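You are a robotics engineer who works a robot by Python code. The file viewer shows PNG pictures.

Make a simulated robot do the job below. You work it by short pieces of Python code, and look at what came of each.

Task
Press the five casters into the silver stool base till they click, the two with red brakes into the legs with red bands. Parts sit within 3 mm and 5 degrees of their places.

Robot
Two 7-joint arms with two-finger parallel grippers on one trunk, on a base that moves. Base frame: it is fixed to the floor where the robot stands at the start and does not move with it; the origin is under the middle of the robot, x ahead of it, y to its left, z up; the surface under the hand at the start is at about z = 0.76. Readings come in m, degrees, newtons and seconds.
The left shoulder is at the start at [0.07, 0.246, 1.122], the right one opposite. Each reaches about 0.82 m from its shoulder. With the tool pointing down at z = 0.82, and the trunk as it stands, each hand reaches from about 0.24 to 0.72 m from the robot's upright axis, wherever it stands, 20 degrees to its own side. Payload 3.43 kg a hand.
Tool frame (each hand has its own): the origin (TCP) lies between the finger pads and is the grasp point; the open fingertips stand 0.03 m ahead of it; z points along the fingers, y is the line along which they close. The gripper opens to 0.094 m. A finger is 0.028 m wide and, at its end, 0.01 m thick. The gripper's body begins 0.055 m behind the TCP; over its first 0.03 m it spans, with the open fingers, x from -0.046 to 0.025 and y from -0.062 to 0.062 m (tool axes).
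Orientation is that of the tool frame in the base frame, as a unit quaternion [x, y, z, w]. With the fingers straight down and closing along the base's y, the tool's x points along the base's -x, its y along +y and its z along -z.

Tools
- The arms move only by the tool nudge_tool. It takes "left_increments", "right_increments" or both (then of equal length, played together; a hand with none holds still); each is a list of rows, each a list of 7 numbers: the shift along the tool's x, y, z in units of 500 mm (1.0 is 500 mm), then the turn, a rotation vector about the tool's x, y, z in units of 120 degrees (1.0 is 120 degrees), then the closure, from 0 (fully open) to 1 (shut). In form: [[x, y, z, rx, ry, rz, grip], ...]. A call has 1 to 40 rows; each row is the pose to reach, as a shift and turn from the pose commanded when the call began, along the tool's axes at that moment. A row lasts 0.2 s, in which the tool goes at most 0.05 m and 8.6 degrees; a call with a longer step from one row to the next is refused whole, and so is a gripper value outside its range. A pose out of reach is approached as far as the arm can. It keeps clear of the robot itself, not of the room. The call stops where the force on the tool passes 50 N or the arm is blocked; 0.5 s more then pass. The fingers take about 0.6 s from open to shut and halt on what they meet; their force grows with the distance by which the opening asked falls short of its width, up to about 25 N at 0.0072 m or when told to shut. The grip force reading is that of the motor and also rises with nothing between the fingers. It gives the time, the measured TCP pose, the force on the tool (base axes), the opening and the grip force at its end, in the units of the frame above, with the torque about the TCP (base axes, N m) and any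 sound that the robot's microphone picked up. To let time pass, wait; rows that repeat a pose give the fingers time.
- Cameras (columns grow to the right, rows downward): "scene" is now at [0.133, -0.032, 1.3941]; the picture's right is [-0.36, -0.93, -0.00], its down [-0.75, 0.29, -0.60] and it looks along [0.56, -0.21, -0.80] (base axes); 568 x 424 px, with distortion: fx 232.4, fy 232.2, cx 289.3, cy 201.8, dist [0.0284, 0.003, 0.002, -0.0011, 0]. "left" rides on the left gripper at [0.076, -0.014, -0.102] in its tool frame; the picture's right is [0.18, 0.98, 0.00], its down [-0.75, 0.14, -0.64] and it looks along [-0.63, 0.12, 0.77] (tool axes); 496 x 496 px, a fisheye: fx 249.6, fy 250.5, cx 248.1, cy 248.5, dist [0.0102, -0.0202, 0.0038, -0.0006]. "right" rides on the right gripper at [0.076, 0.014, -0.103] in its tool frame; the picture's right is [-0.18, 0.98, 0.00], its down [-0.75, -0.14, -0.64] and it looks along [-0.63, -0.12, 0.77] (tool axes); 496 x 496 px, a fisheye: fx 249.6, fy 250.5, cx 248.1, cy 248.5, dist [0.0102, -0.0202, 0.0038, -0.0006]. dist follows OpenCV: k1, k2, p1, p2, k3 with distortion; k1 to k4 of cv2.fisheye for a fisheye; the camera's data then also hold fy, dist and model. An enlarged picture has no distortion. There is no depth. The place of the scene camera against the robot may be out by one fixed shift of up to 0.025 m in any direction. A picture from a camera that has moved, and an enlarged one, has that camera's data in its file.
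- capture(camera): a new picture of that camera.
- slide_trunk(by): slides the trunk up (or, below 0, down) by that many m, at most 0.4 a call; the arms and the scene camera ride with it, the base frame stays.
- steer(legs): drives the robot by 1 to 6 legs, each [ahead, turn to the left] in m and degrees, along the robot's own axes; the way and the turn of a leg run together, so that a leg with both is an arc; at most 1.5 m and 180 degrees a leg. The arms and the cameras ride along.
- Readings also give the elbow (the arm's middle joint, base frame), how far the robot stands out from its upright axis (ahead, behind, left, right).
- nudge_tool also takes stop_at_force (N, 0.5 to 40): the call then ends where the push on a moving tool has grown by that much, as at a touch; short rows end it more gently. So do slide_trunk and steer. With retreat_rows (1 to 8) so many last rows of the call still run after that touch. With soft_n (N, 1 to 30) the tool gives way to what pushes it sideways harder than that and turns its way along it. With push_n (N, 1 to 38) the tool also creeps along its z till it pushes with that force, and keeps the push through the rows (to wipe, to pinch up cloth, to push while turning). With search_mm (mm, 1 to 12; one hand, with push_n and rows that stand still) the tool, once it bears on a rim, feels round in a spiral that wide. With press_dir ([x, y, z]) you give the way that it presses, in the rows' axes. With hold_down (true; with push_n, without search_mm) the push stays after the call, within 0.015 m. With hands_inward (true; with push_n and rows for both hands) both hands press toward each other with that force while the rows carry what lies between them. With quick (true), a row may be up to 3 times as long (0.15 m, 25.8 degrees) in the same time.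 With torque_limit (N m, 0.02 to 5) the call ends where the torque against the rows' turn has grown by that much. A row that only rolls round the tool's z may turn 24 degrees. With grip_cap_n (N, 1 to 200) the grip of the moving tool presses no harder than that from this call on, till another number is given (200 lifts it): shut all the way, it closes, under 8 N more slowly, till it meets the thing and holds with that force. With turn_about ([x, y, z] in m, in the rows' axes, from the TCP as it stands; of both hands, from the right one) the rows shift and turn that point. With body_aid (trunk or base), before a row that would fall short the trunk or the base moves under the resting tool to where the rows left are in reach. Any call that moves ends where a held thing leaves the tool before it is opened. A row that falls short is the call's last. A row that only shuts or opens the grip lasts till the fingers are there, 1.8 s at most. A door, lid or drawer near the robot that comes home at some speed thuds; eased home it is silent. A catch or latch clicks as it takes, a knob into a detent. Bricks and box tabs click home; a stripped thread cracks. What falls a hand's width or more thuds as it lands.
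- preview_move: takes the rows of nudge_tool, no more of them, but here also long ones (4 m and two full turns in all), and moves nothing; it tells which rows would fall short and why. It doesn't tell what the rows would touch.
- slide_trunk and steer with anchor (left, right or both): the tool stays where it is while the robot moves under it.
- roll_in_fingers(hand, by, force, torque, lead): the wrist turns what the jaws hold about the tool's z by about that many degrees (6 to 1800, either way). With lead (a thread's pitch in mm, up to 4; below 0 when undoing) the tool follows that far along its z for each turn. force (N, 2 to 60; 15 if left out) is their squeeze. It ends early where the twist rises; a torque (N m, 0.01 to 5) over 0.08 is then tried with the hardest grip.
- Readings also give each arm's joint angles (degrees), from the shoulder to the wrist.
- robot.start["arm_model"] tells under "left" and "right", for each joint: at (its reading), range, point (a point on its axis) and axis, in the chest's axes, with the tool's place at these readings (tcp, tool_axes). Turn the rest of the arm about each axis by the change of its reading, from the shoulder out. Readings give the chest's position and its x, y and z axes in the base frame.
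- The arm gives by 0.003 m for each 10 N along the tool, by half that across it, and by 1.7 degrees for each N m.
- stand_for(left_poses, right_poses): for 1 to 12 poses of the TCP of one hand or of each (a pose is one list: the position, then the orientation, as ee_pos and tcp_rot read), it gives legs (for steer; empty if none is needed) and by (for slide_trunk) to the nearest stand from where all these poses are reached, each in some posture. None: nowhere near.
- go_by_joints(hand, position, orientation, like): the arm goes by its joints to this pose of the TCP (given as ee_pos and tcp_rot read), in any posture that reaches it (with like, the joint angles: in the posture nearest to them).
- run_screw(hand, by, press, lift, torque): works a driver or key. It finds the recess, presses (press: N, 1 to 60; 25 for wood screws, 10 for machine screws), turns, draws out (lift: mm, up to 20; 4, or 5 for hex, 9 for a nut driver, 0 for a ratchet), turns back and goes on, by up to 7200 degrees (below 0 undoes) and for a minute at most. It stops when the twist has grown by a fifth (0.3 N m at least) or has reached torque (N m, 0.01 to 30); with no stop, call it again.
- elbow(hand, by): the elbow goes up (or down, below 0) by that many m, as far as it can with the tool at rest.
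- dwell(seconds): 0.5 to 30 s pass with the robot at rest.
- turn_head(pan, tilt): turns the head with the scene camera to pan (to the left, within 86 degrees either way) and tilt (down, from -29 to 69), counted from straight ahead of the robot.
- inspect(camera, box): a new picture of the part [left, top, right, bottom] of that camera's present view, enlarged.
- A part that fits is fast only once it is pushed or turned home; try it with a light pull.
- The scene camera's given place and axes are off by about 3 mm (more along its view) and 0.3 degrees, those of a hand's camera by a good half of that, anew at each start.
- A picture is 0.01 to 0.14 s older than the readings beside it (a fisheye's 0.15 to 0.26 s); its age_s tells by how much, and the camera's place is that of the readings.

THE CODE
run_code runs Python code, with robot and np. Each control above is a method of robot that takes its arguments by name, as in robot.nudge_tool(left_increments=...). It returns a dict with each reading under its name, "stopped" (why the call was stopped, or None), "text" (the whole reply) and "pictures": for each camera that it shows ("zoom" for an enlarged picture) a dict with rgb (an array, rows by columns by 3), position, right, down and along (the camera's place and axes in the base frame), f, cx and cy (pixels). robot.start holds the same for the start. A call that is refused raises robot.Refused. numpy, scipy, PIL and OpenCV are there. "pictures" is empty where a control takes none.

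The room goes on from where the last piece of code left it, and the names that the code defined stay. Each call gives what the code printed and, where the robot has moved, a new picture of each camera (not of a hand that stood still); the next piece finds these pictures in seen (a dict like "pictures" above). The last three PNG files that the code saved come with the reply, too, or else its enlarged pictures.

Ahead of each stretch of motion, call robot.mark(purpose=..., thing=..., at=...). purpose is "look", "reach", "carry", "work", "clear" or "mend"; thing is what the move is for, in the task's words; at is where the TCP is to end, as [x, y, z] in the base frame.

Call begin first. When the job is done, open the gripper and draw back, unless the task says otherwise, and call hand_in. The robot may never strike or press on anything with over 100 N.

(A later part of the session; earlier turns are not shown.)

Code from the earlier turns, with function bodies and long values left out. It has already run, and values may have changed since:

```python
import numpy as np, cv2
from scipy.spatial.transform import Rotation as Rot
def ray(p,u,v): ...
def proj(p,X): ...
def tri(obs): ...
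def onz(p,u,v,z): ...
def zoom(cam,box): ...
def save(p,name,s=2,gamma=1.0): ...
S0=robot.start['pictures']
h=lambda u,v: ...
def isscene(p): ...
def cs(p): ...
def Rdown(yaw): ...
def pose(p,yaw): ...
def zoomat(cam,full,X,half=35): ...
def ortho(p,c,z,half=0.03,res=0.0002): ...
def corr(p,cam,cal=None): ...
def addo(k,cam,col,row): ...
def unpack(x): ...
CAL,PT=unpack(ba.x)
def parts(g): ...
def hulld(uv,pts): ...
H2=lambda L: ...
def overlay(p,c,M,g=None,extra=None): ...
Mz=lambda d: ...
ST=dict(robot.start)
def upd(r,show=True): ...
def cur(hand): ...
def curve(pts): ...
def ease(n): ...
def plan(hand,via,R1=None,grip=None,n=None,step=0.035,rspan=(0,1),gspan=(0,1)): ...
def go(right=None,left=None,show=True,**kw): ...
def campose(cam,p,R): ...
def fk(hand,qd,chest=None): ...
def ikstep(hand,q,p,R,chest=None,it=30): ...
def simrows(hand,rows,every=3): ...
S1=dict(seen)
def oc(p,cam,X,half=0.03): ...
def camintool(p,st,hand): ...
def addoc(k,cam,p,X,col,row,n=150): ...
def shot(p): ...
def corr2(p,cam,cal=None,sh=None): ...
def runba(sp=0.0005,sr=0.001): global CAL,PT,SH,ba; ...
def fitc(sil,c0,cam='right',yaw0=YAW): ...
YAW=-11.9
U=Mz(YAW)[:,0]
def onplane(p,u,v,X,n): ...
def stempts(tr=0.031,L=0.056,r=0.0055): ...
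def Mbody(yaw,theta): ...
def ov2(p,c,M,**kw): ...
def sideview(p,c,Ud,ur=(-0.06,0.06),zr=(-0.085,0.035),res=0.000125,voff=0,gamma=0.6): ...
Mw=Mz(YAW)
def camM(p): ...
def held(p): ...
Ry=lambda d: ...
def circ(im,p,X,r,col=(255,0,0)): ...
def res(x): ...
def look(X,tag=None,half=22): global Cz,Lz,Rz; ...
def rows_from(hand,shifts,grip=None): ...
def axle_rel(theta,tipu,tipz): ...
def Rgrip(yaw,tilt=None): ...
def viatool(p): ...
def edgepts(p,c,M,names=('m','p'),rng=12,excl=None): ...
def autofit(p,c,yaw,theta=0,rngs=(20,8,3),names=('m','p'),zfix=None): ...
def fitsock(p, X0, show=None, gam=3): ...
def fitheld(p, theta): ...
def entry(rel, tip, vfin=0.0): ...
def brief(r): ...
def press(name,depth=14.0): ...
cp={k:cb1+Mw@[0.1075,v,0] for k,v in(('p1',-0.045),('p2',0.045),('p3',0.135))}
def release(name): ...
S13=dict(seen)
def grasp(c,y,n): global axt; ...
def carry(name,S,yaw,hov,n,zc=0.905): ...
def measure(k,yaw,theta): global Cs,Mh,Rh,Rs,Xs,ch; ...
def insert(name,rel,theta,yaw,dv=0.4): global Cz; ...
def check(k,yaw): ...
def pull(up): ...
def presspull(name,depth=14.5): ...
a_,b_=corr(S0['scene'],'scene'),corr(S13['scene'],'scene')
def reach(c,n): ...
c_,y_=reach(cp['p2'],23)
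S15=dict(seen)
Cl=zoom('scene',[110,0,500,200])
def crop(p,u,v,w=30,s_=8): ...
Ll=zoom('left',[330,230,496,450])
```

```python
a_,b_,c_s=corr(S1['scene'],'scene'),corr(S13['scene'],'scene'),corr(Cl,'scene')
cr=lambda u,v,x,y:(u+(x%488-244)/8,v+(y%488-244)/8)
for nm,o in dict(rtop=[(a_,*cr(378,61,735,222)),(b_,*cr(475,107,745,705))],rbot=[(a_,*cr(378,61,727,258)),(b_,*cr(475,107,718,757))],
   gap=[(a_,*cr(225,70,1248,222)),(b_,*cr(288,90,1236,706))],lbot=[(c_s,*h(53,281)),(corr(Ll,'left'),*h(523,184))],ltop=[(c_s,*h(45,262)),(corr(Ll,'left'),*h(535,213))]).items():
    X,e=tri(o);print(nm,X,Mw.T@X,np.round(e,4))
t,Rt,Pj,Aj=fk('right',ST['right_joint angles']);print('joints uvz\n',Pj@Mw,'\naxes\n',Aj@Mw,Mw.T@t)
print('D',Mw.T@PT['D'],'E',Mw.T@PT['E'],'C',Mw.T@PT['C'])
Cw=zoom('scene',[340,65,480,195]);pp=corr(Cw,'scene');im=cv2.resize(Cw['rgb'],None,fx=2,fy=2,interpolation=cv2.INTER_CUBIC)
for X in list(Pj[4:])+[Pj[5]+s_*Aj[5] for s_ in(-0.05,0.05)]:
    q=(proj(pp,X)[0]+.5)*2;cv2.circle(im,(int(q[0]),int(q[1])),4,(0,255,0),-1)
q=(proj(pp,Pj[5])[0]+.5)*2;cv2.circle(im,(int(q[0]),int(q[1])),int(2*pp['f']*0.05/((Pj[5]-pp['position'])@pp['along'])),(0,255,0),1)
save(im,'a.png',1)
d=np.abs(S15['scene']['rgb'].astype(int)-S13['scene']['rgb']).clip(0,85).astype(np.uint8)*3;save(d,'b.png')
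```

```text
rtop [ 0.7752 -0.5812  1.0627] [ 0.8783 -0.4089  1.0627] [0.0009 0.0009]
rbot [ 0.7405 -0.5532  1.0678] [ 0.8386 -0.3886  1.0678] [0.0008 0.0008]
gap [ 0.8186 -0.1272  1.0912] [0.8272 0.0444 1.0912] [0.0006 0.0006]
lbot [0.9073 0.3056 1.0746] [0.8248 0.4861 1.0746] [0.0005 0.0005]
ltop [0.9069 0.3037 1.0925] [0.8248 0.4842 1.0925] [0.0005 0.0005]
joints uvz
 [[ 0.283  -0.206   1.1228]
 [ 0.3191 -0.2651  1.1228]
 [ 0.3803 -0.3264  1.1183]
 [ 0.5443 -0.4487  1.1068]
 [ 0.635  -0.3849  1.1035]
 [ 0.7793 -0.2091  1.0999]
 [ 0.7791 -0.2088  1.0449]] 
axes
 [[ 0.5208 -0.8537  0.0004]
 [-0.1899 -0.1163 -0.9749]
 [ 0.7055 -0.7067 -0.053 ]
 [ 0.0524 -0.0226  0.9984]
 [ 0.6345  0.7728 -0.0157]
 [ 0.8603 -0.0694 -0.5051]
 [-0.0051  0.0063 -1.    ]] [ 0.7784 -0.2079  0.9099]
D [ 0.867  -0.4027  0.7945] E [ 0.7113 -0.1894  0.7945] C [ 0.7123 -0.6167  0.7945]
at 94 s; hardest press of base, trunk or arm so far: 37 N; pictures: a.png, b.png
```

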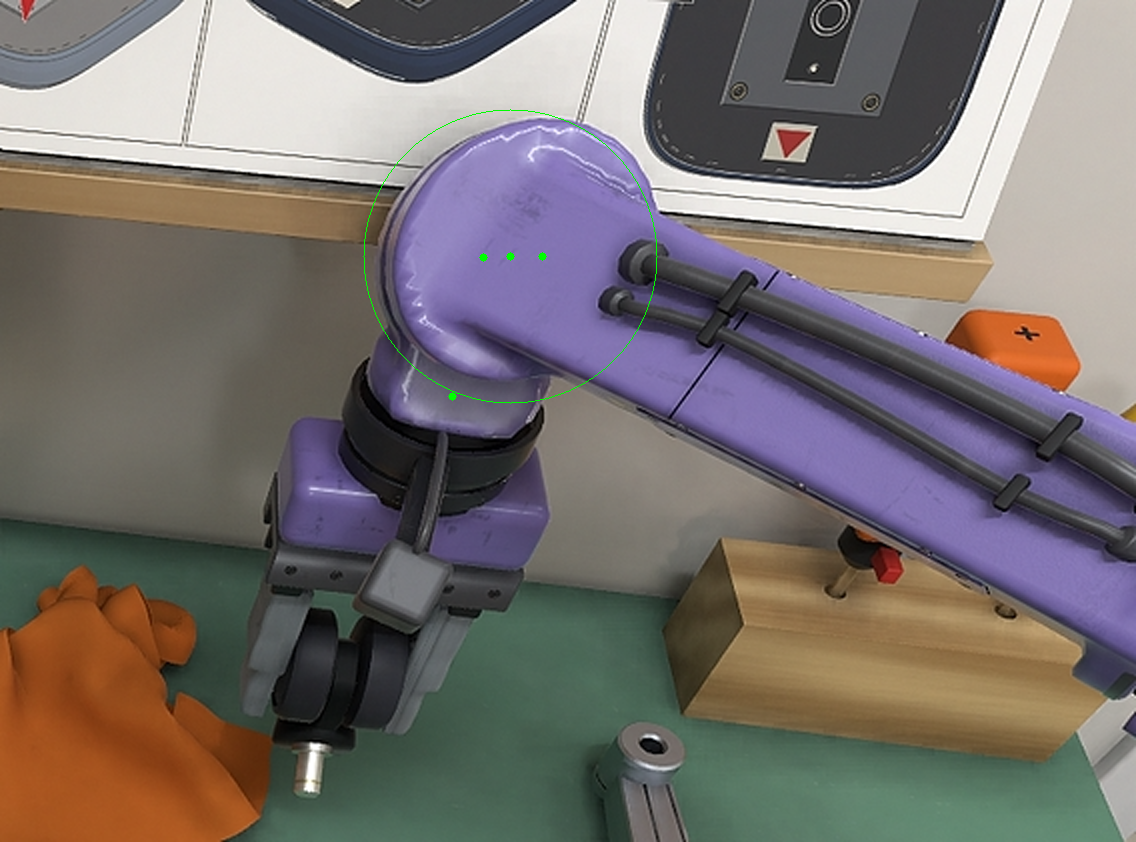

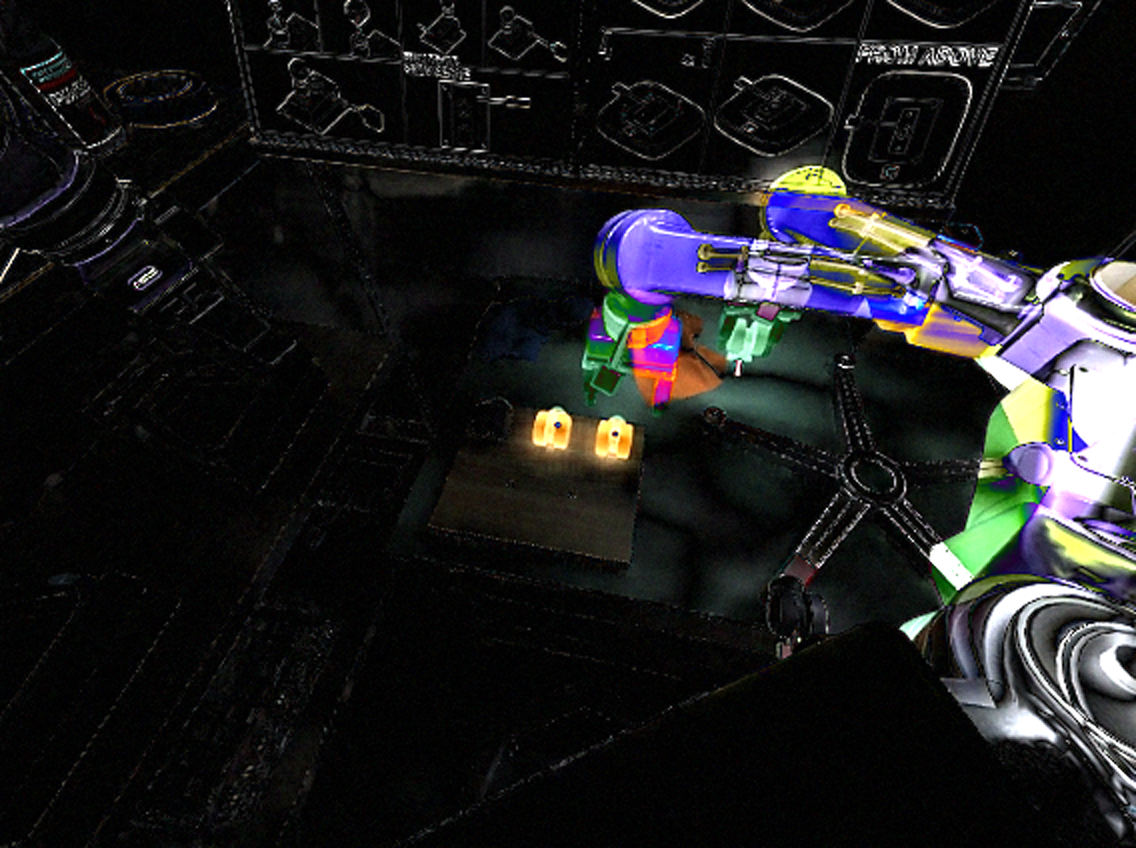

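```python
for nm,uv in(('rtop',(991,262)),('rbot',(968,302))):
    o,d=ray(corr(Cw,'scene'),*h(*uv));print(nm,Mw.T@(o+d*(0.825-o@U)/(d@U)))
lo,hi=np.array([0.822,-0.39,1.072]),np.array([1.1,0.5,1.6])
def boxd(X): X=np.atleast_2d(X)@Mw;return np.linalg.norm(np.maximum(0,np.maximum(lo-X,X-hi)),axis=1)
def clearance(rows,q=None,p0R0=None):
    p0,R0=p0R0 or cur('right');q=ST['right_joint angles'] if q is None else q
    for i,r in enumerate(rows):
        q,e=ikstep('right',q,p0+R0.apply(np.array(r[:3])*.5),R0*Rot.from_rotvec(np.radians(np.array(r[3:6])*120)))
        t,Rt,Pj,Aj=fk('right',q);hs=Pj[5]-0.04*Aj[5]
        fa=[hs+(Pj[4]-hs)*s_ for s_ in np.linspace(0,1,6)]
        body=[t+Rt@[-0.046,y,z] for y in(-.062,.062) for z in(-.055,-.11)]
        print(i,(Mw.T@t).round(3),q.round(),'wrist %.3f fore %.3f body %.3f camz %.3f elbz %.3f'%(boxd(Pj[5])[0]-0.047,boxd(fa).min()-0.055,boxd(body).min(),(t+Rt@[0.085,0.014,-0.112])[2],Pj[3][2]))
    return q
RD=Rgrip(YAW,-45)
axt=np.array([0.0032,0,0.0058])
p0,R0=cur('right');tg=PT['D']+Mw@[0.034,0.013,0.071]-RD.apply(axt);print(Mw.T@tg)
rr=plan('right',[Mw@[0.765,-0.24,0.90],Mw@[0.79,-0.37,0.878],tg],RD,n=15,rspan=(0,0.68))
q=clearance(rr);print(robot.preview_move(right_increments=rr)['text'])
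fin=PT['D']+Mw@[-0.032,0,0.033]-RD.apply(axt)
clearance([list(RD.inv().apply(fin-tg)*s_/0.5)+[0,0,0,1] for s_ in(0.5,1)],q,(tg,RD))
z=zoomat('right',S15['right'],PT['E'],35);XE,im=fitsock(viatool(z),PT['E']);print(XE-PT['E'])
z=zoomat('right',S15['right'],PT['D'],30);XD,im2=fitsock(viatool(z),PT['D']);print(XD-PT['D']);save(np.hstack([im,im2]),'a.png',1)
```

```text
rtop [ 0.825  -0.3791  1.0894]
rbot [ 0.825  -0.3805  1.0741]
[ 0.8992 -0.3897  0.8719]
0 [ 0.777 -0.212  0.909] [  77.   77.  101.   97.  -59. -107.   84.] wrist 0.001 fore 0.027 body 0.052 camz 1.020 elbz 1.108
1 [ 0.774 -0.222  0.906] [  76.   80.  101.  101.  -63. -103.   83.] wrist 0.013 fore 0.041 body 0.054 camz 1.013 elbz 1.110
2 [ 0.772 -0.238  0.902] [ 74.  85. 101. 105. -69. -97.  81.] wrist 0.029 fore 0.058 body 0.058 camz 1.001 elbz 1.114
3 [ 0.772 -0.258  0.898] [ 73.  90. 101. 109. -76. -90.  78.] wrist 0.047 fore 0.077 body 0.064 camz 0.987 elbz 1.120
4 [ 0.773 -0.28   0.893] [ 72.  95.  99. 113. -84. -82.  76.] wrist 0.063 fore 0.093 body 0.072 camz 0.972 elbz 1.127
5 [ 0.777 -0.301  0.89 ] [ 71. 100.  97. 115. -92. -73.  74.] wrist 0.077 fore 0.108 body 0.080 camz 0.956 elbz 1.133
6 [ 0.783 -0.322  0.886] [  70.  104.   95.  117. -100.  -65.   73.] wrist 0.089 fore 0.120 body 0.087 camz 0.940 elbz 1.139
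7 [ 0.794 -0.341  0.883] [  69.  106.   92.  116. -109.  -57.   74.] wrist 0.096 fore 0.127 body 0.092 camz 0.924 elbz 1.142
8 [ 0.81  -0.356  0.88 ] [  69.  106.   90.  114. -119.  -49.   76.] wrist 0.100 fore 0.130 body 0.094 camz 0.907 elbz 1.141
9 [ 0.829 -0.367  0.877] [  70.  105.   88.  111. -125.  -45.   77.] wrist 0.094 fore 0.125 body 0.093 camz 0.896 elbz 1.138
10 [ 0.849 -0.376  0.875] [  69.  103.   89.  106. -123.  -43.   73.] wrist 0.077 fore 0.107 body 0.088 camz 0.894 elbz 1.134
11 [ 0.868 -0.383  0.874] [  69.  100.   89.  100. -120.  -41.   69.] wrist 0.062 fore 0.090 body 0.088 camz 0.893 elbz 1.130
12 [ 0.885 -0.387  0.873] [  69.   97.   90.   96. -118.  -40.   66.] wrist 0.050 fore 0.076 body 0.089 camz 0.892 elbz 1.126
13 [ 0.895 -0.389  0.872] [  69.   96.   90.   93. -116.  -40.   63.] wrist 0.043 fore 0.067 body 0.090 camz 0.891 elbz 1.123
14 [ 0.899 -0.39   0.872] [  69.   95.   90.   92. -115.  -39.   63.] wrist 0.040 fore 0.063 body 0.090 camz 0.891 elbz 1.122
every row is in reach
0 [ 0.866 -0.396  0.853] [  68.  100.   87.   98. -123.  -36.   70.] wrist 0.077 fore 0.103 body 0.109 camz 0.872 elbz 1.129
1 [ 0.833 -0.403  0.834] [  67.  104.   83.  104. -133.  -34.   78.] wrist 0.115 fore 0.142 body 0.132 camz 0.853 elbz 1.135
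socket [ 0.654  -0.331   0.7945] z by size 0.7954 167 0.16
[-0.003  0.001  0.   ]
socket [ 0.7642 -0.5732  0.7945] z by size 0.7958 147 0.37
[-0.0011 -0.0004  0.    ]
at 94 s; hardest press of base, trunk or arm so far: 37 N; pictures: scene, a.png
```

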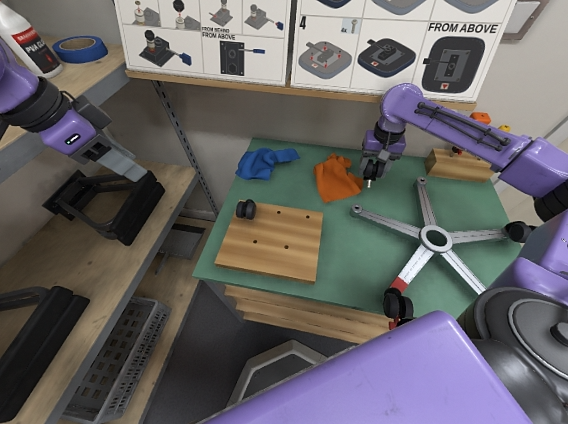

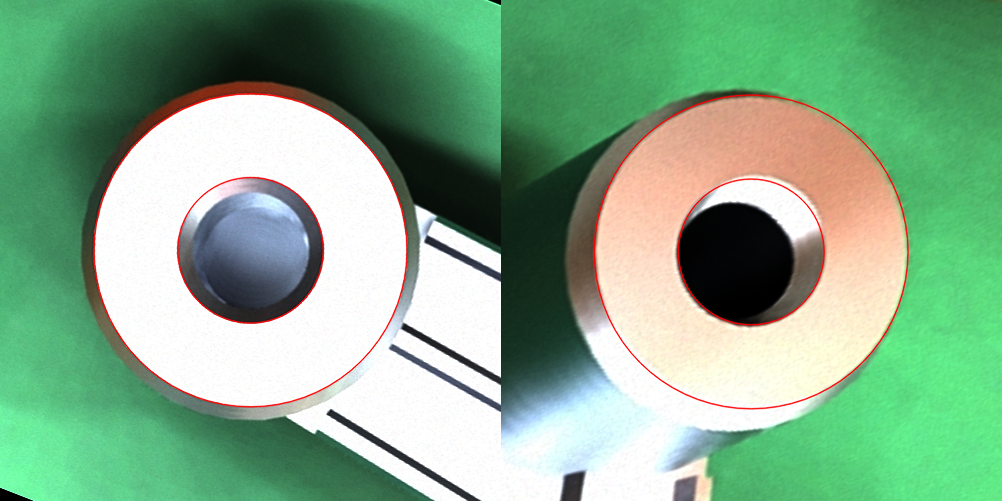

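```python
rr=plan('right',[Mw@[0.764,-0.218,0.906],Mw@[0.785,-0.37,0.879],tg],RD,n=16,rspan=(0,0.68))
robot.mark(purpose='carry',thing='plain caster',at=[float(v) for v in fin])
r=go(right=rr+[rr[-1]]*2,show=False);brief(r);print(tg)
```

```text
['time_s: 97.7', 'right_ee_pos: [0.8014, -0.5672, 0.8723]', 'right_force: [0.0, 0.0, -0.5]', 'right_mean force: [0.13, -0.17, -0.77]', 'right_torque: [-0.03, -0.02, -0.02]', 'right_width: 0.0519', 'right_joint angles: [71.5, 94.8, 88.3, 91.6, -115.0, -39.5, 62.0]', 'right_elbow: [0.358, -0.5968, 1.1225]']
[ 0.7995 -0.5668  0.8719]
at 98 s; hardest press of base, trunk or arm so far: 37 N; pictures: scene, right
```

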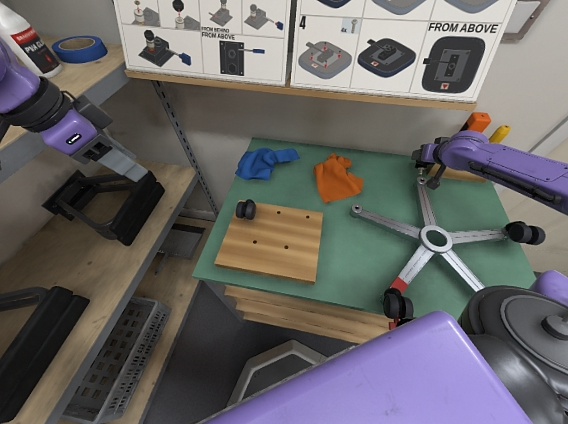

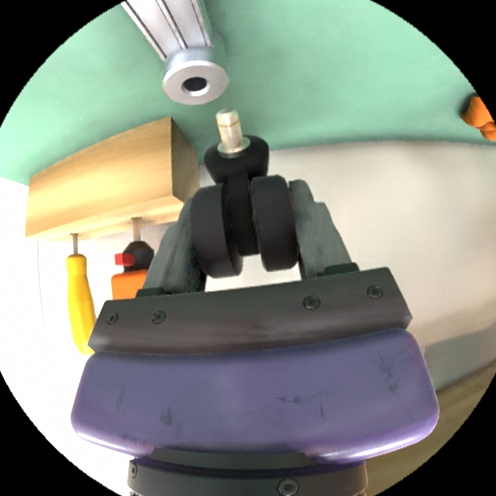

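```python
Rh=zoom('right',[150,105,340,295]);Rs=zoom('right',[155,45,275,165])
p0,R0=cur('right');ch=p0+R0.apply(axt);Mh=R0.as_matrix()@Rot.from_quat([0,1,0,0]).as_matrix()@Ry(45)
print(Rot.from_matrix(Mh).as_euler('ZYX',degrees=True))
fitheld(viatool(Rh),102)
Xs,im0=fitsock(viatool(Rs),PT['D'],gam=1.5);rel=Mw.T@(ch-Xs)*1000;print(rel)
TH=57.2
im=ov2(viatool(Rs),ch,Mh@Ry(TH),tr=0.0315,L=0.053,r=0.0053);circ(im,viatool(Rs),Xs,0.00725);circ(im,viatool(Rs),Xs,0.0156);save(im,'a.png',1,gamma=1.8)
Cs=zoomat('scene',corr(seen['scene'],'scene'),PT['D']+[0.02,0,0.02],24);pp=corr(Cs,'scene');Xc,_=fitsock(pp,PT['D'],gam=1)
im=ov2(pp,ch-Xs+Xc,Mh@Ry(TH),tr=0.0315,L=0.053,r=0.0053);circ(im,pp,Xc,0.00725);save(im,'b.png',1,gamma=1.3)
lf=robot.capture(camera='left')['pictures']['left'];Lz=zoomat('left',lf,PT['D']+[0.02,0,0.02],24);pp=corr(Lz,'left')
im=ov2(pp,ch-Xs+PT['D'],Mh@Ry(TH),tr=0.0315,L=0.053,r=0.0053);circ(im,pp,PT['D'],0.00725);circ(im,pp,PT['D'],0.0156);save(im,'c.png',1,gamma=1.2)
```

```text
[-12.0457   0.0717   0.0115]
axle in tool [0.0029 0.0065] 114 0.56
socket [ 0.7681 -0.5737  0.7945] z by size 0.796 158 0.3
[33.1033 13.2745 71.4441]
socket [ 0.7678 -0.5716  0.7945] z by size 0.7902 102 0.27
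at 98 s; hardest press of base, trunk or arm so far: 37 N; pictures: a.png, b.png, c.png
```

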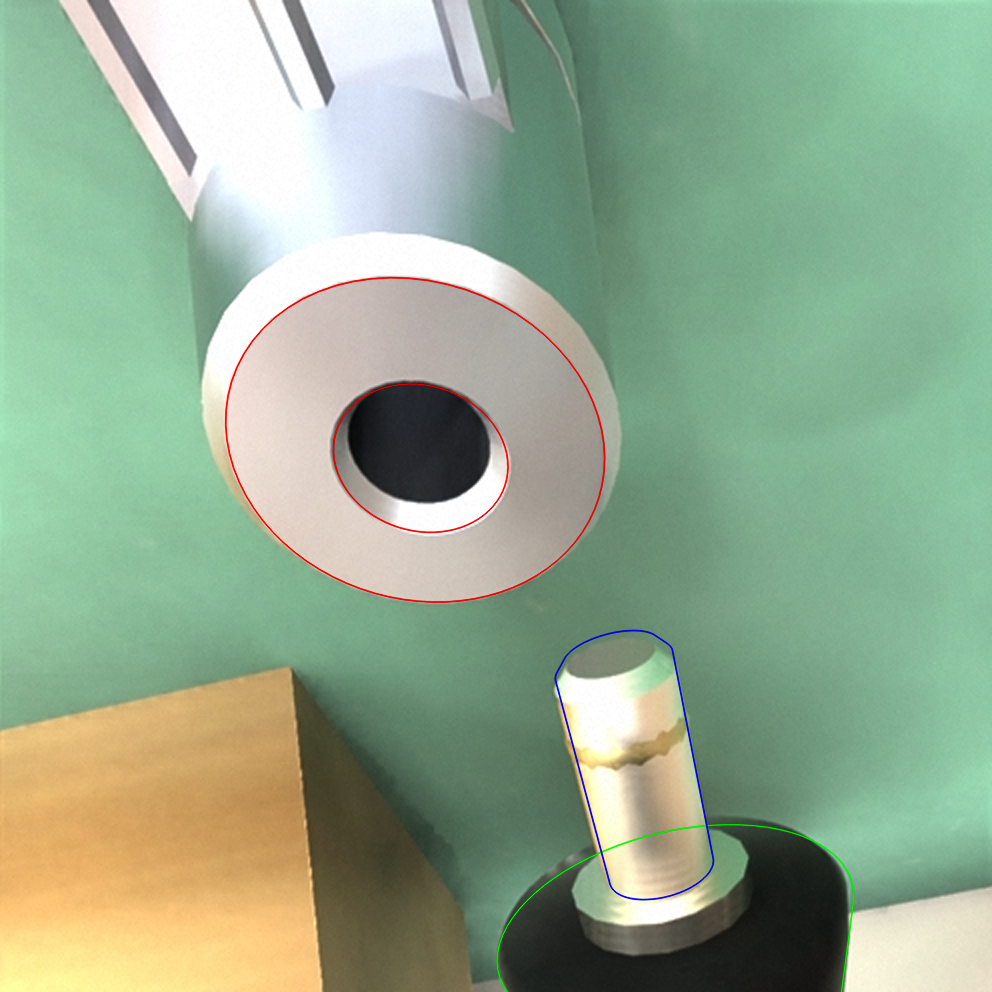

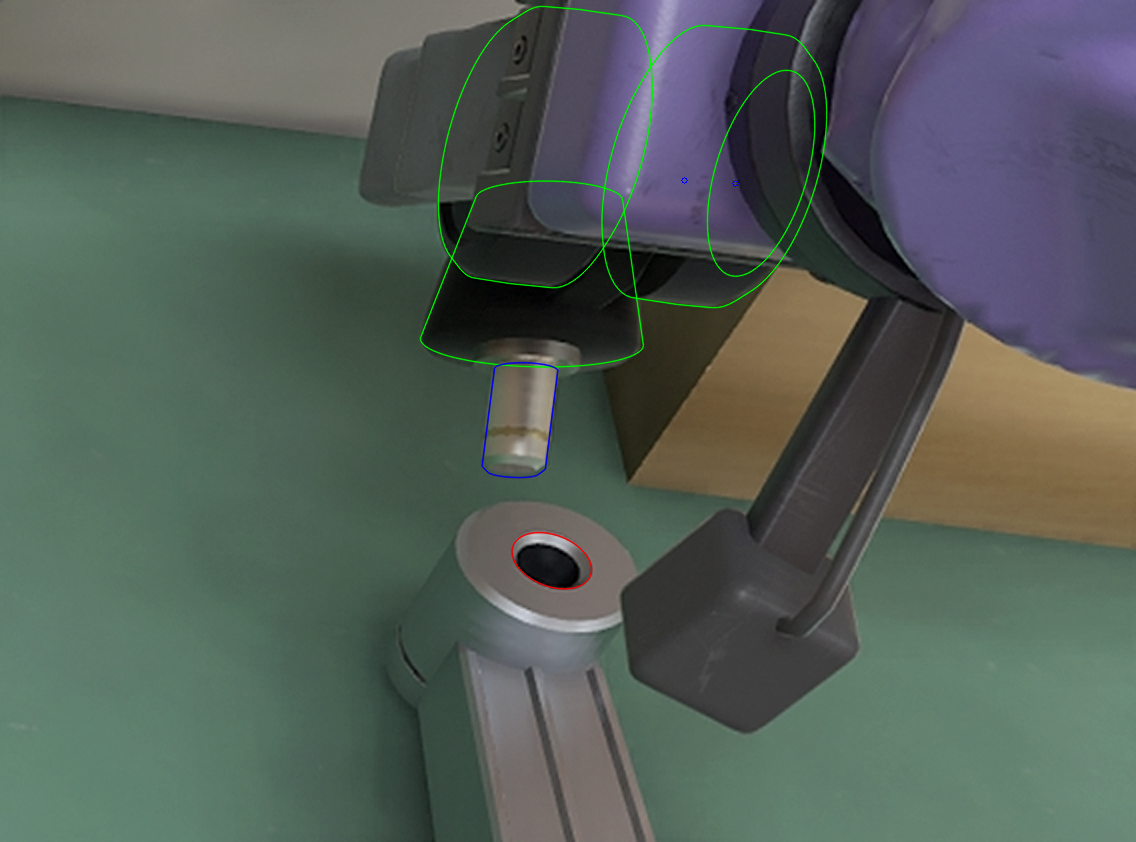

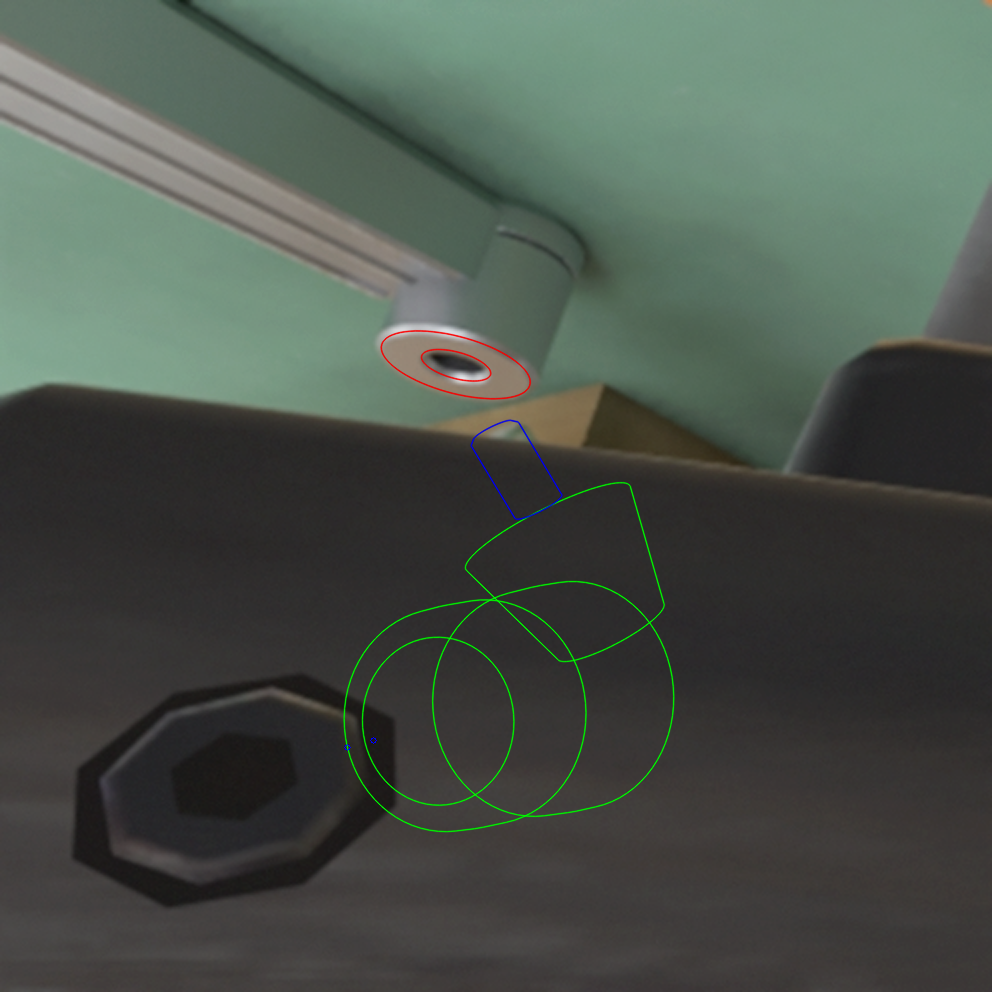

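```python
ARC2=[(20.4,55.5),(15.5,56.7),(10.7,58.1),(5.8,59.4),(0.8,60.1),(-4.1,60.1),(-8.8,59.4),(-13.3,58.0),(-17.6,56.1),(-21.7,53.8),(-25.7,51.5),(-29.4,49.0),(-31.6,46.2),(-31.8,42.5),(-31.8,38.8),(-31.8,35.8)]
def insert(name,rel,theta,yaw,dv=0.3):
    tip=Ry(theta)@[31.5,0,-53]
    e=np.array([-tip[0]-2.0,dv,-tip[2]-0.2])
    c,L=curve([rel,e+[0,0,12],e]);n=int(np.ceil(L[-1]/4.8))
    pts=[np.array([np.interp(s_,L,c[:,i]) for i in range(3)]) for s_ in np.linspace(0,L[-1],n+1)[1:]]
    pts+=[np.array([u,dv,z]) for u,z in ARC2 if u<e[0]-1.5]
    shf=[Mz(yaw)@(q-rel)/1000 for q in pts]
    robot.mark(purpose='carry',thing=name,at=[float(a) for a in cur('right')[0]+shf[-1]])
    r=go(right=rows_from('right',shf),stop_at_force=11,show=False);brief(r);return r
r=insert('plain caster',np.array([34.0,13.3,70.9]),57.0,YAW)
def checkD():
    z=zoom('right',[170,130,320,280]);p=viatool(z);p0,R0=cur('right');c=p0+R0.apply(axt);M=R0.as_matrix()@Rot.from_quat([0,1,0,0]).as_matrix()@Ry(45)
    print(Mw.T@(c-Xs));im=ov2(p,c,M,tr=0.0315,L=0.053);save(im,'a.png',1)
    lf=robot.capture(camera='left')['pictures']['left'];Lz=zoomat('left',lf,PT['D']+[-0.01,0,0.01],22)
    save(sideview(corr(Lz,'left'),PT['D'],U,ur=(-0.08,0.04),zr=(-0.05,0.04)),'c.png',1)
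checkD()
```

```text
['time_s: 102.5', 'right_ee_pos: [0.7343, -0.5661, 0.8372]', 'right_force: [-0.5, 2.7, -0.4]', 'right_torque: [0.09, -0.01, 0.08]', 'right_width: 0.0519', 'right_joint angles: [71.4, 103.7, 79.9, 103.7, -130.9, -34.7, 75.6]', 'right_elbow: [0.3171, -0.6125, 1.1315]']
[-0.0328  0.0005  0.0363]
at 102 s; hardest press of base, trunk or arm so far: 37 N; pictures: scene, right, a.png, c.png
```

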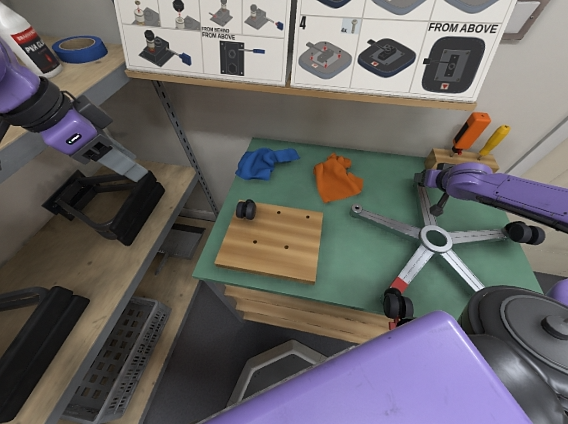

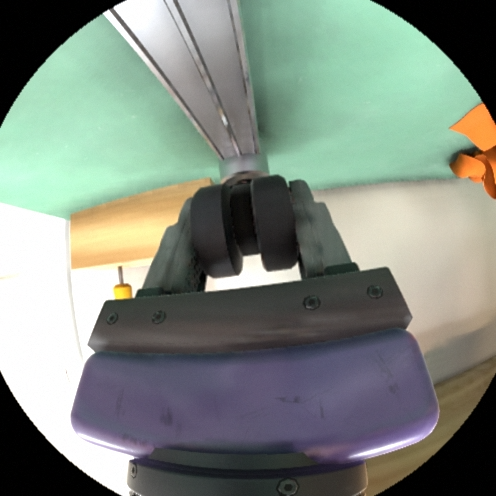

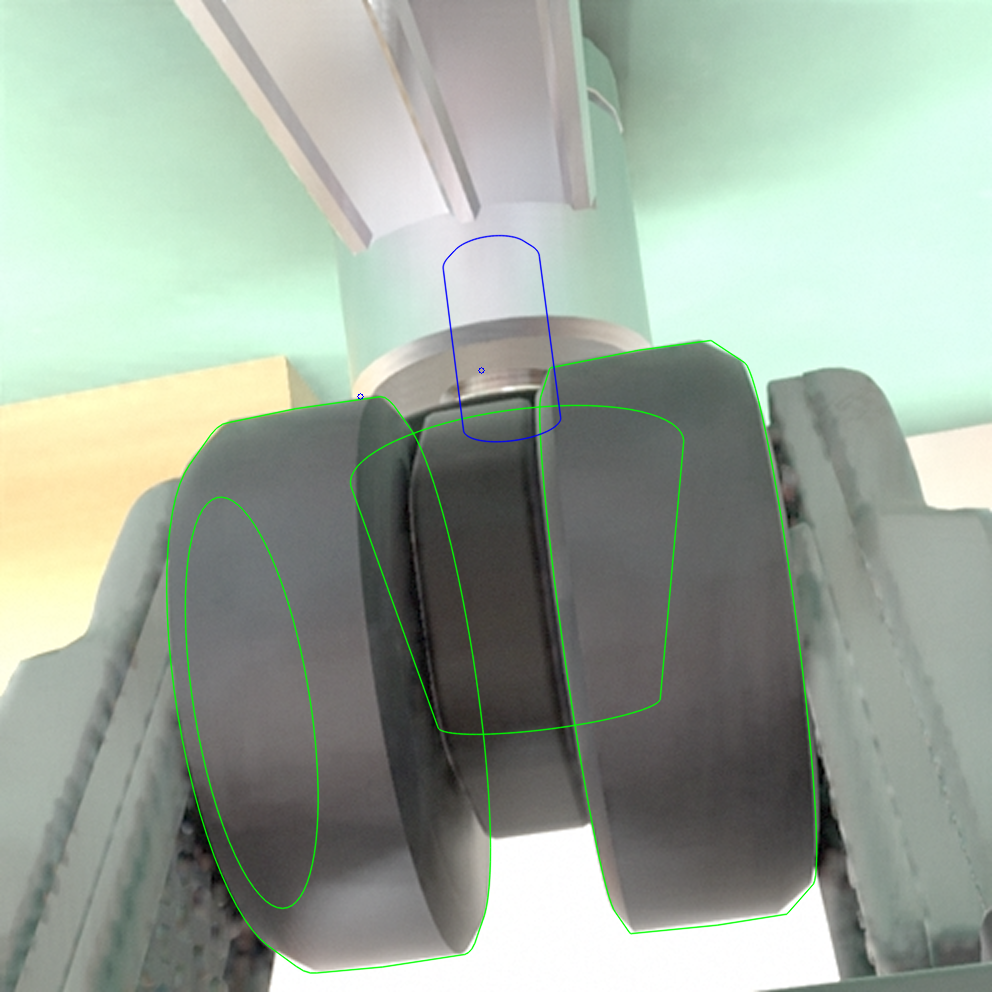

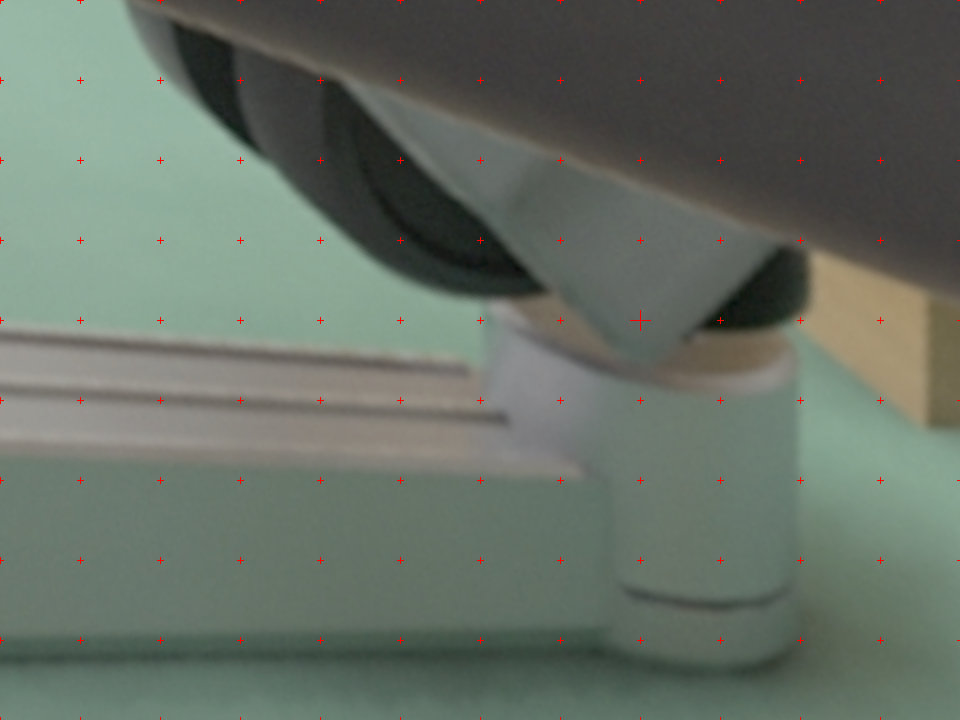

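```python
def presspull2(name,vec,extra):
    vec=np.array(vec)/1000
    robot.mark(purpose='work',thing=name,at=[float(a) for a in cur('right')[0]+[0,0,-0.003]])
    r=go(right=rows_from('right',[vec*s_ for s_ in np.linspace(0,1,7)[1:]]),stop_at_force=36,show=False);brief(r)
    if ('snap' in r['text'] or 'click' in r['text']) and r['stopped'] is None:
        up=-vec+[0,0,extra/1000]
        r=go(right=rows_from('right',[up*z for z in (0.35,0.7,0.92,1,1,1)]),show=False);brief(r)
    return r
r=presspull2('plain caster',Mw@[2.0,-0.3,-13.5],0.0);checkD()
```

```text
['time_s: 104.0', 'right_ee_pos: [0.7334, -0.565, 0.8339]', 'right_force: [-5.9, 1.5, 19.8]', 'right_torque: [0.04, -0.02, 0.08]', 'right_width: 0.0519', 'right_joint angles: [71.8, 103.0, 78.6, 102.9, -133.4, -33.6, 77.5]', 'right_elbow: [0.3179, -0.6094, 1.1294]', 'heard: snap']
['time_s: 105.3', 'right_ee_pos: [0.7335, -0.5651, 0.834]', 'right_force: [-3.7, 3.0, -5.2]', 'right_mean force: [-3.3, 2.52, -5.03]', 'right_torque: [0.09, 0.04, 0.06]', 'right_width: 0.0519', 'right_joint angles: [71.9, 103.7, 79.3, 103.9, -131.0, -34.8, 75.7]', 'right_elbow: [0.316, -0.6079, 1.1315]']
[-0.0338  0.0013  0.0331]
at 105 s; hardest press of base, trunk or arm so far: 37 N; pictures: scene, a.png, c.png
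```

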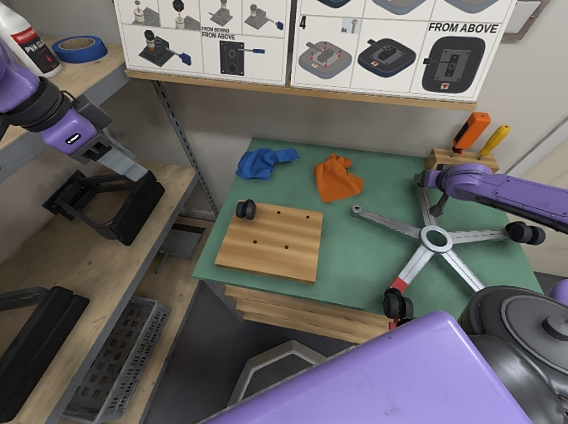

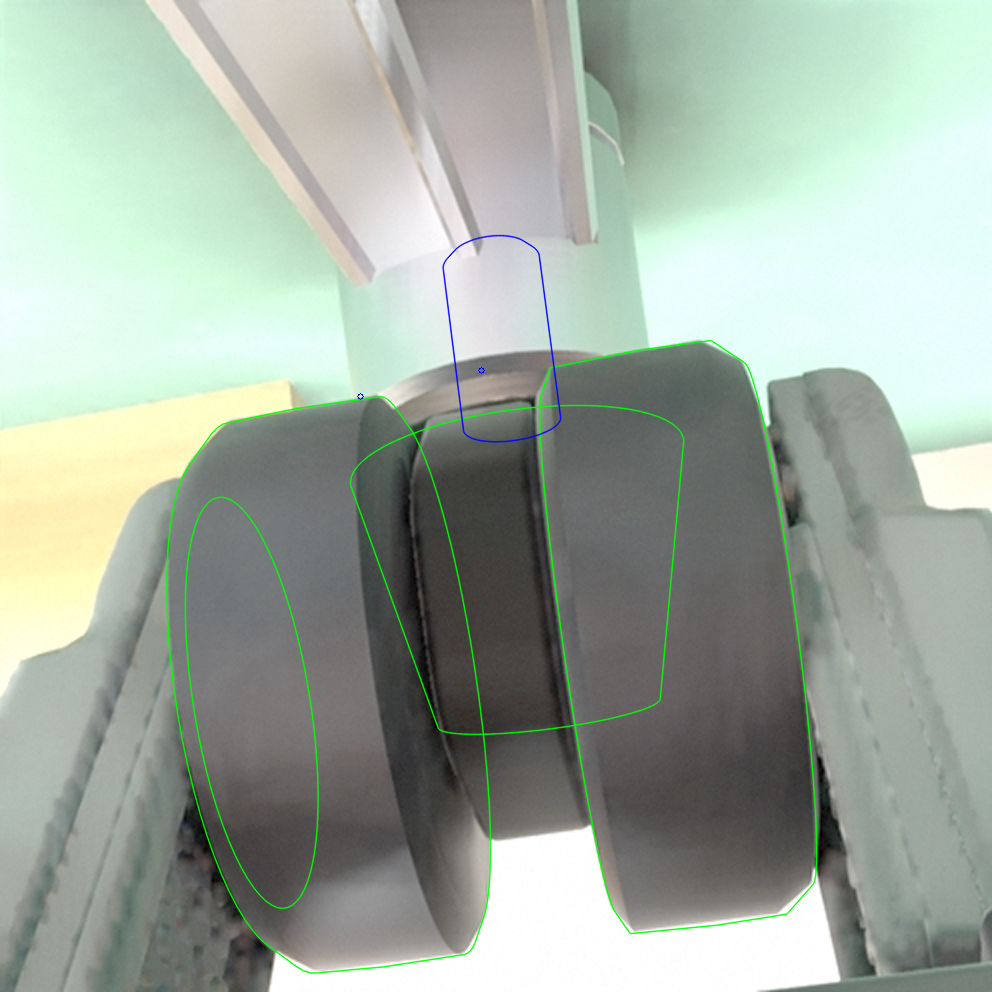

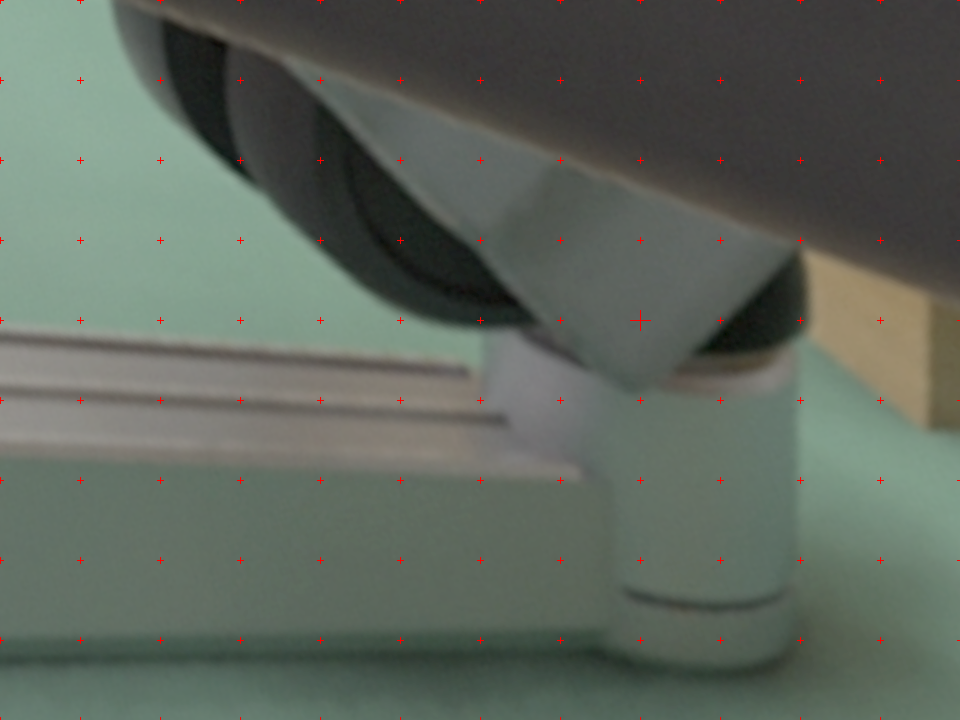

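```python
RE=Rgrip(YAW,-15)
p0,R0=cur('right')
axE=np.array([0.002,0,0.0062])
gp=cp['p3']-RE.apply(axE);tg=gp+[0,0,0.064]
def pathp3():
    p0,R0=cur('right')
    return plan('right',[p0+Mw@[-0.045,0,0.045],p0+Mw@[-0.09,0.015,0.08],tg+Mw@[0.005,-0.04,0.03],tg],RE,n=23,rspan=(0.2,0.85))
rr=pathp3();q=clearance(rr);print(robot.preview_move(right_increments=rr)['text'])
hv=PT['E']+Mw@[0.036,0.014,0.073]-RE.apply(axE)
clearance([list(RE.inv().apply(hv-tg)*s_/0.5)+[0,0,0,1] for s_ in(0.25,0.5,0.75,1)],q,(tg,RE))
print('left tip',cur('left')[0]+cur('left')[1].apply([0,0,0.03]),'right wrist',tg+RE.apply([0,0,-0.19]))
```

```text
0 [ 0.831 -0.402  0.837] [  72.  104.   79.  105. -131.  -35.   76.] wrist 0.113 fore 0.141 body 0.129 camz 0.857 elbz 1.133
1 [ 0.823 -0.402  0.845] [  72.  106.   80.  107. -131.  -36.   76.] wrist 0.115 fore 0.143 body 0.124 camz 0.865 elbz 1.136
2 [ 0.809 -0.401  0.859] [  72.  110.   81.  111. -129.  -38.   75.] wrist 0.120 fore 0.149 body 0.118 camz 0.879 elbz 1.142
3 [ 0.79  -0.399  0.877] [  72.  114.   83.  117. -127.  -40.   74.] wrist 0.130 fore 0.160 body 0.114 camz 0.897 elbz 1.150
4 [ 0.767 -0.394  0.896] [  72.  119.   85.  123. -125.  -43.   74.] wrist 0.146 fore 0.177 body 0.119 camz 0.916 elbz 1.158
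5 [ 0.749 -0.367  0.906] [  73.  120.   86.  129. -126.  -49.   80.] wrist 0.162 fore 0.193 body 0.123 camz 0.926 elbz 1.158
6 [ 0.737 -0.334  0.91 ] [  73.  117.   88.  133. -122.  -57.   84.] wrist 0.167 fore 0.199 body 0.126 camz 0.936 elbz 1.155
7 [ 0.726 -0.299  0.913] [  73.  113.   90.  136. -118.  -66.   90.] wrist 0.171 fore 0.203 body 0.130 camz 0.944 elbz 1.150
8 [ 0.716 -0.264  0.915] [  73.  107.   93.  137. -113.  -74.   95.] wrist 0.174 fore 0.206 body 0.134 camz 0.952 elbz 1.143
9 [ 0.706 -0.23   0.916] [  74.  101.   95.  137. -107.  -82.  102.] wrist 0.177 fore 0.208 body 0.138 camz 0.960 elbz 1.134
10 [ 0.697 -0.195  0.917] [  74.   93.   96.  137. -102.  -90.  108.] wrist 0.179 fore 0.210 body 0.142 camz 0.967 elbz 1.125
11 [ 0.688 -0.16   0.918] [ 75.  86.  97. 135. -97. -97. 114.] wrist 0.181 fore 0.209 body 0.147 camz 0.973 elbz 1.115
12 [ 0.68  -0.124  0.919] [  76.   78.   98.  132.  -91. -104.  120.] wrist 0.182 fore 0.190 body 0.151 camz 0.979 elbz 1.106
13 [ 0.671 -0.089  0.919] [  77.   70.   98.  129.  -86. -108.  125.] wrist 0.183 fore 0.175 body 0.156 camz 0.985 elbz 1.099
14 [ 0.663 -0.054  0.919] [  78.   62.   97.  125.  -82. -112.  129.] wrist 0.184 fore 0.162 body 0.162 camz 0.990 elbz 1.095
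15 [ 0.654 -0.019  0.918] [  79.   55.   97.  120.  -78. -114.  133.] wrist 0.184 fore 0.153 body 0.165 camz 0.995 elbz 1.092
16 [0.646 0.016 0.916] [  80.   48.   97.  114.  -75. -115.  135.] wrist 0.185 fore 0.147 body 0.168 camz 0.998 elbz 1.090
17 [0.638 0.05  0.914] [  80.   41.   96.  108.  -73. -116.  136.] wrist 0.186 fore 0.145 body 0.172 camz 1.000 elbz 1.088
18 [0.632 0.08  0.91 ] [  81.   35.   96.  103.  -74. -116.  137.] wrist 0.193 fore 0.147 body 0.180 camz 0.996 elbz 1.086
19 [0.626 0.104 0.905] [  81.   30.   95.   99.  -75. -115.  138.] wrist 0.198 fore 0.151 body 0.186 camz 0.992 elbz 1.084
20 [0.623 0.123 0.9  ] [  80.   26.   95.   95.  -75. -115.  137.] wrist 0.201 fore 0.154 body 0.191 camz 0.986 elbz 1.081
21 [0.621 0.134 0.895] [  80.   24.   95.   93.  -76. -114.  137.] wrist 0.203 fore 0.156 body 0.194 camz 0.981 elbz 1.078
22 [0.62  0.137 0.893] [  80.   23.   95.   92.  -77. -114.  137.] wrist 0.204 fore 0.157 body 0.195 camz 0.979 elbz 1.077
every row is in reach
0 [0.652 0.059 0.888] [  77.   39.   96.  104.  -78. -112.  132.] wrist 0.172 fore 0.142 body 0.167 camz 0.974 elbz 1.074
1 [ 0.684 -0.019  0.883] [  74.   54.   98.  111.  -81. -108.  123.] wrist 0.140 fore 0.140 body 0.141 camz 0.969 elbz 1.076
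2 [ 0.716 -0.097  0.879] [  71.   68.  101.  114.  -83. -101.  110.] wrist 0.109 fore 0.137 body 0.117 camz 0.965 elbz 1.085
3 [ 0.748 -0.175  0.874] [ 68.  80. 103. 113. -84. -92.  95.] wrist 0.077 fore 0.107 body 0.099 camz 0.960 elbz 1.100
left tip [0.5643 0.1677 1.0714] right wrist [0.5873 0.0163 1.076 ]
at 105 s; hardest press of base, trunk or arm so far: 37 N; pictures: scene
```

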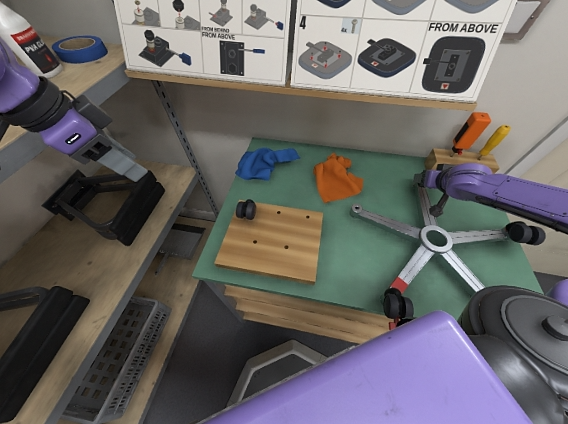

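```python
r=release('plain caster')
robot.mark(purpose='reach',thing='last plain caster',at=[float(v) for v in gp])
r=go(right=pathp3(),show=False);brief(r)
full=robot.capture(camera='right')['pictures']['right']
z=zoomat('right',full,cp['p3'],70);p=viatool(z);c_,y_=autofit(p,cp['p3'],YAW);save(overlay(p,c_,Mz(y_)),'a.png',1);print(c_-cp['p3'])
```

```text
['time_s: 111.1', 'right_ee_pos: [0.6385, 0.0084, 0.8922]', 'right_force: [0.2, -1.2, 0.3]', 'right_torque: [0.0, -0.01, 0.0]', 'right_width: 0.074', 'right_joint angles: [78.7, 23.0, 95.8, 91.6, -76.6, -115.2, 136.9]', 'right_elbow: [0.544, -0.3132, 1.0735]']
fit [0.637  0.009  0.8193] -11.83 130 0.3
[ 0.0019  0.0027 -0.0027]
at 111 s; hardest press of base, trunk or arm so far: 37 N; pictures: scene, right, a.png
```

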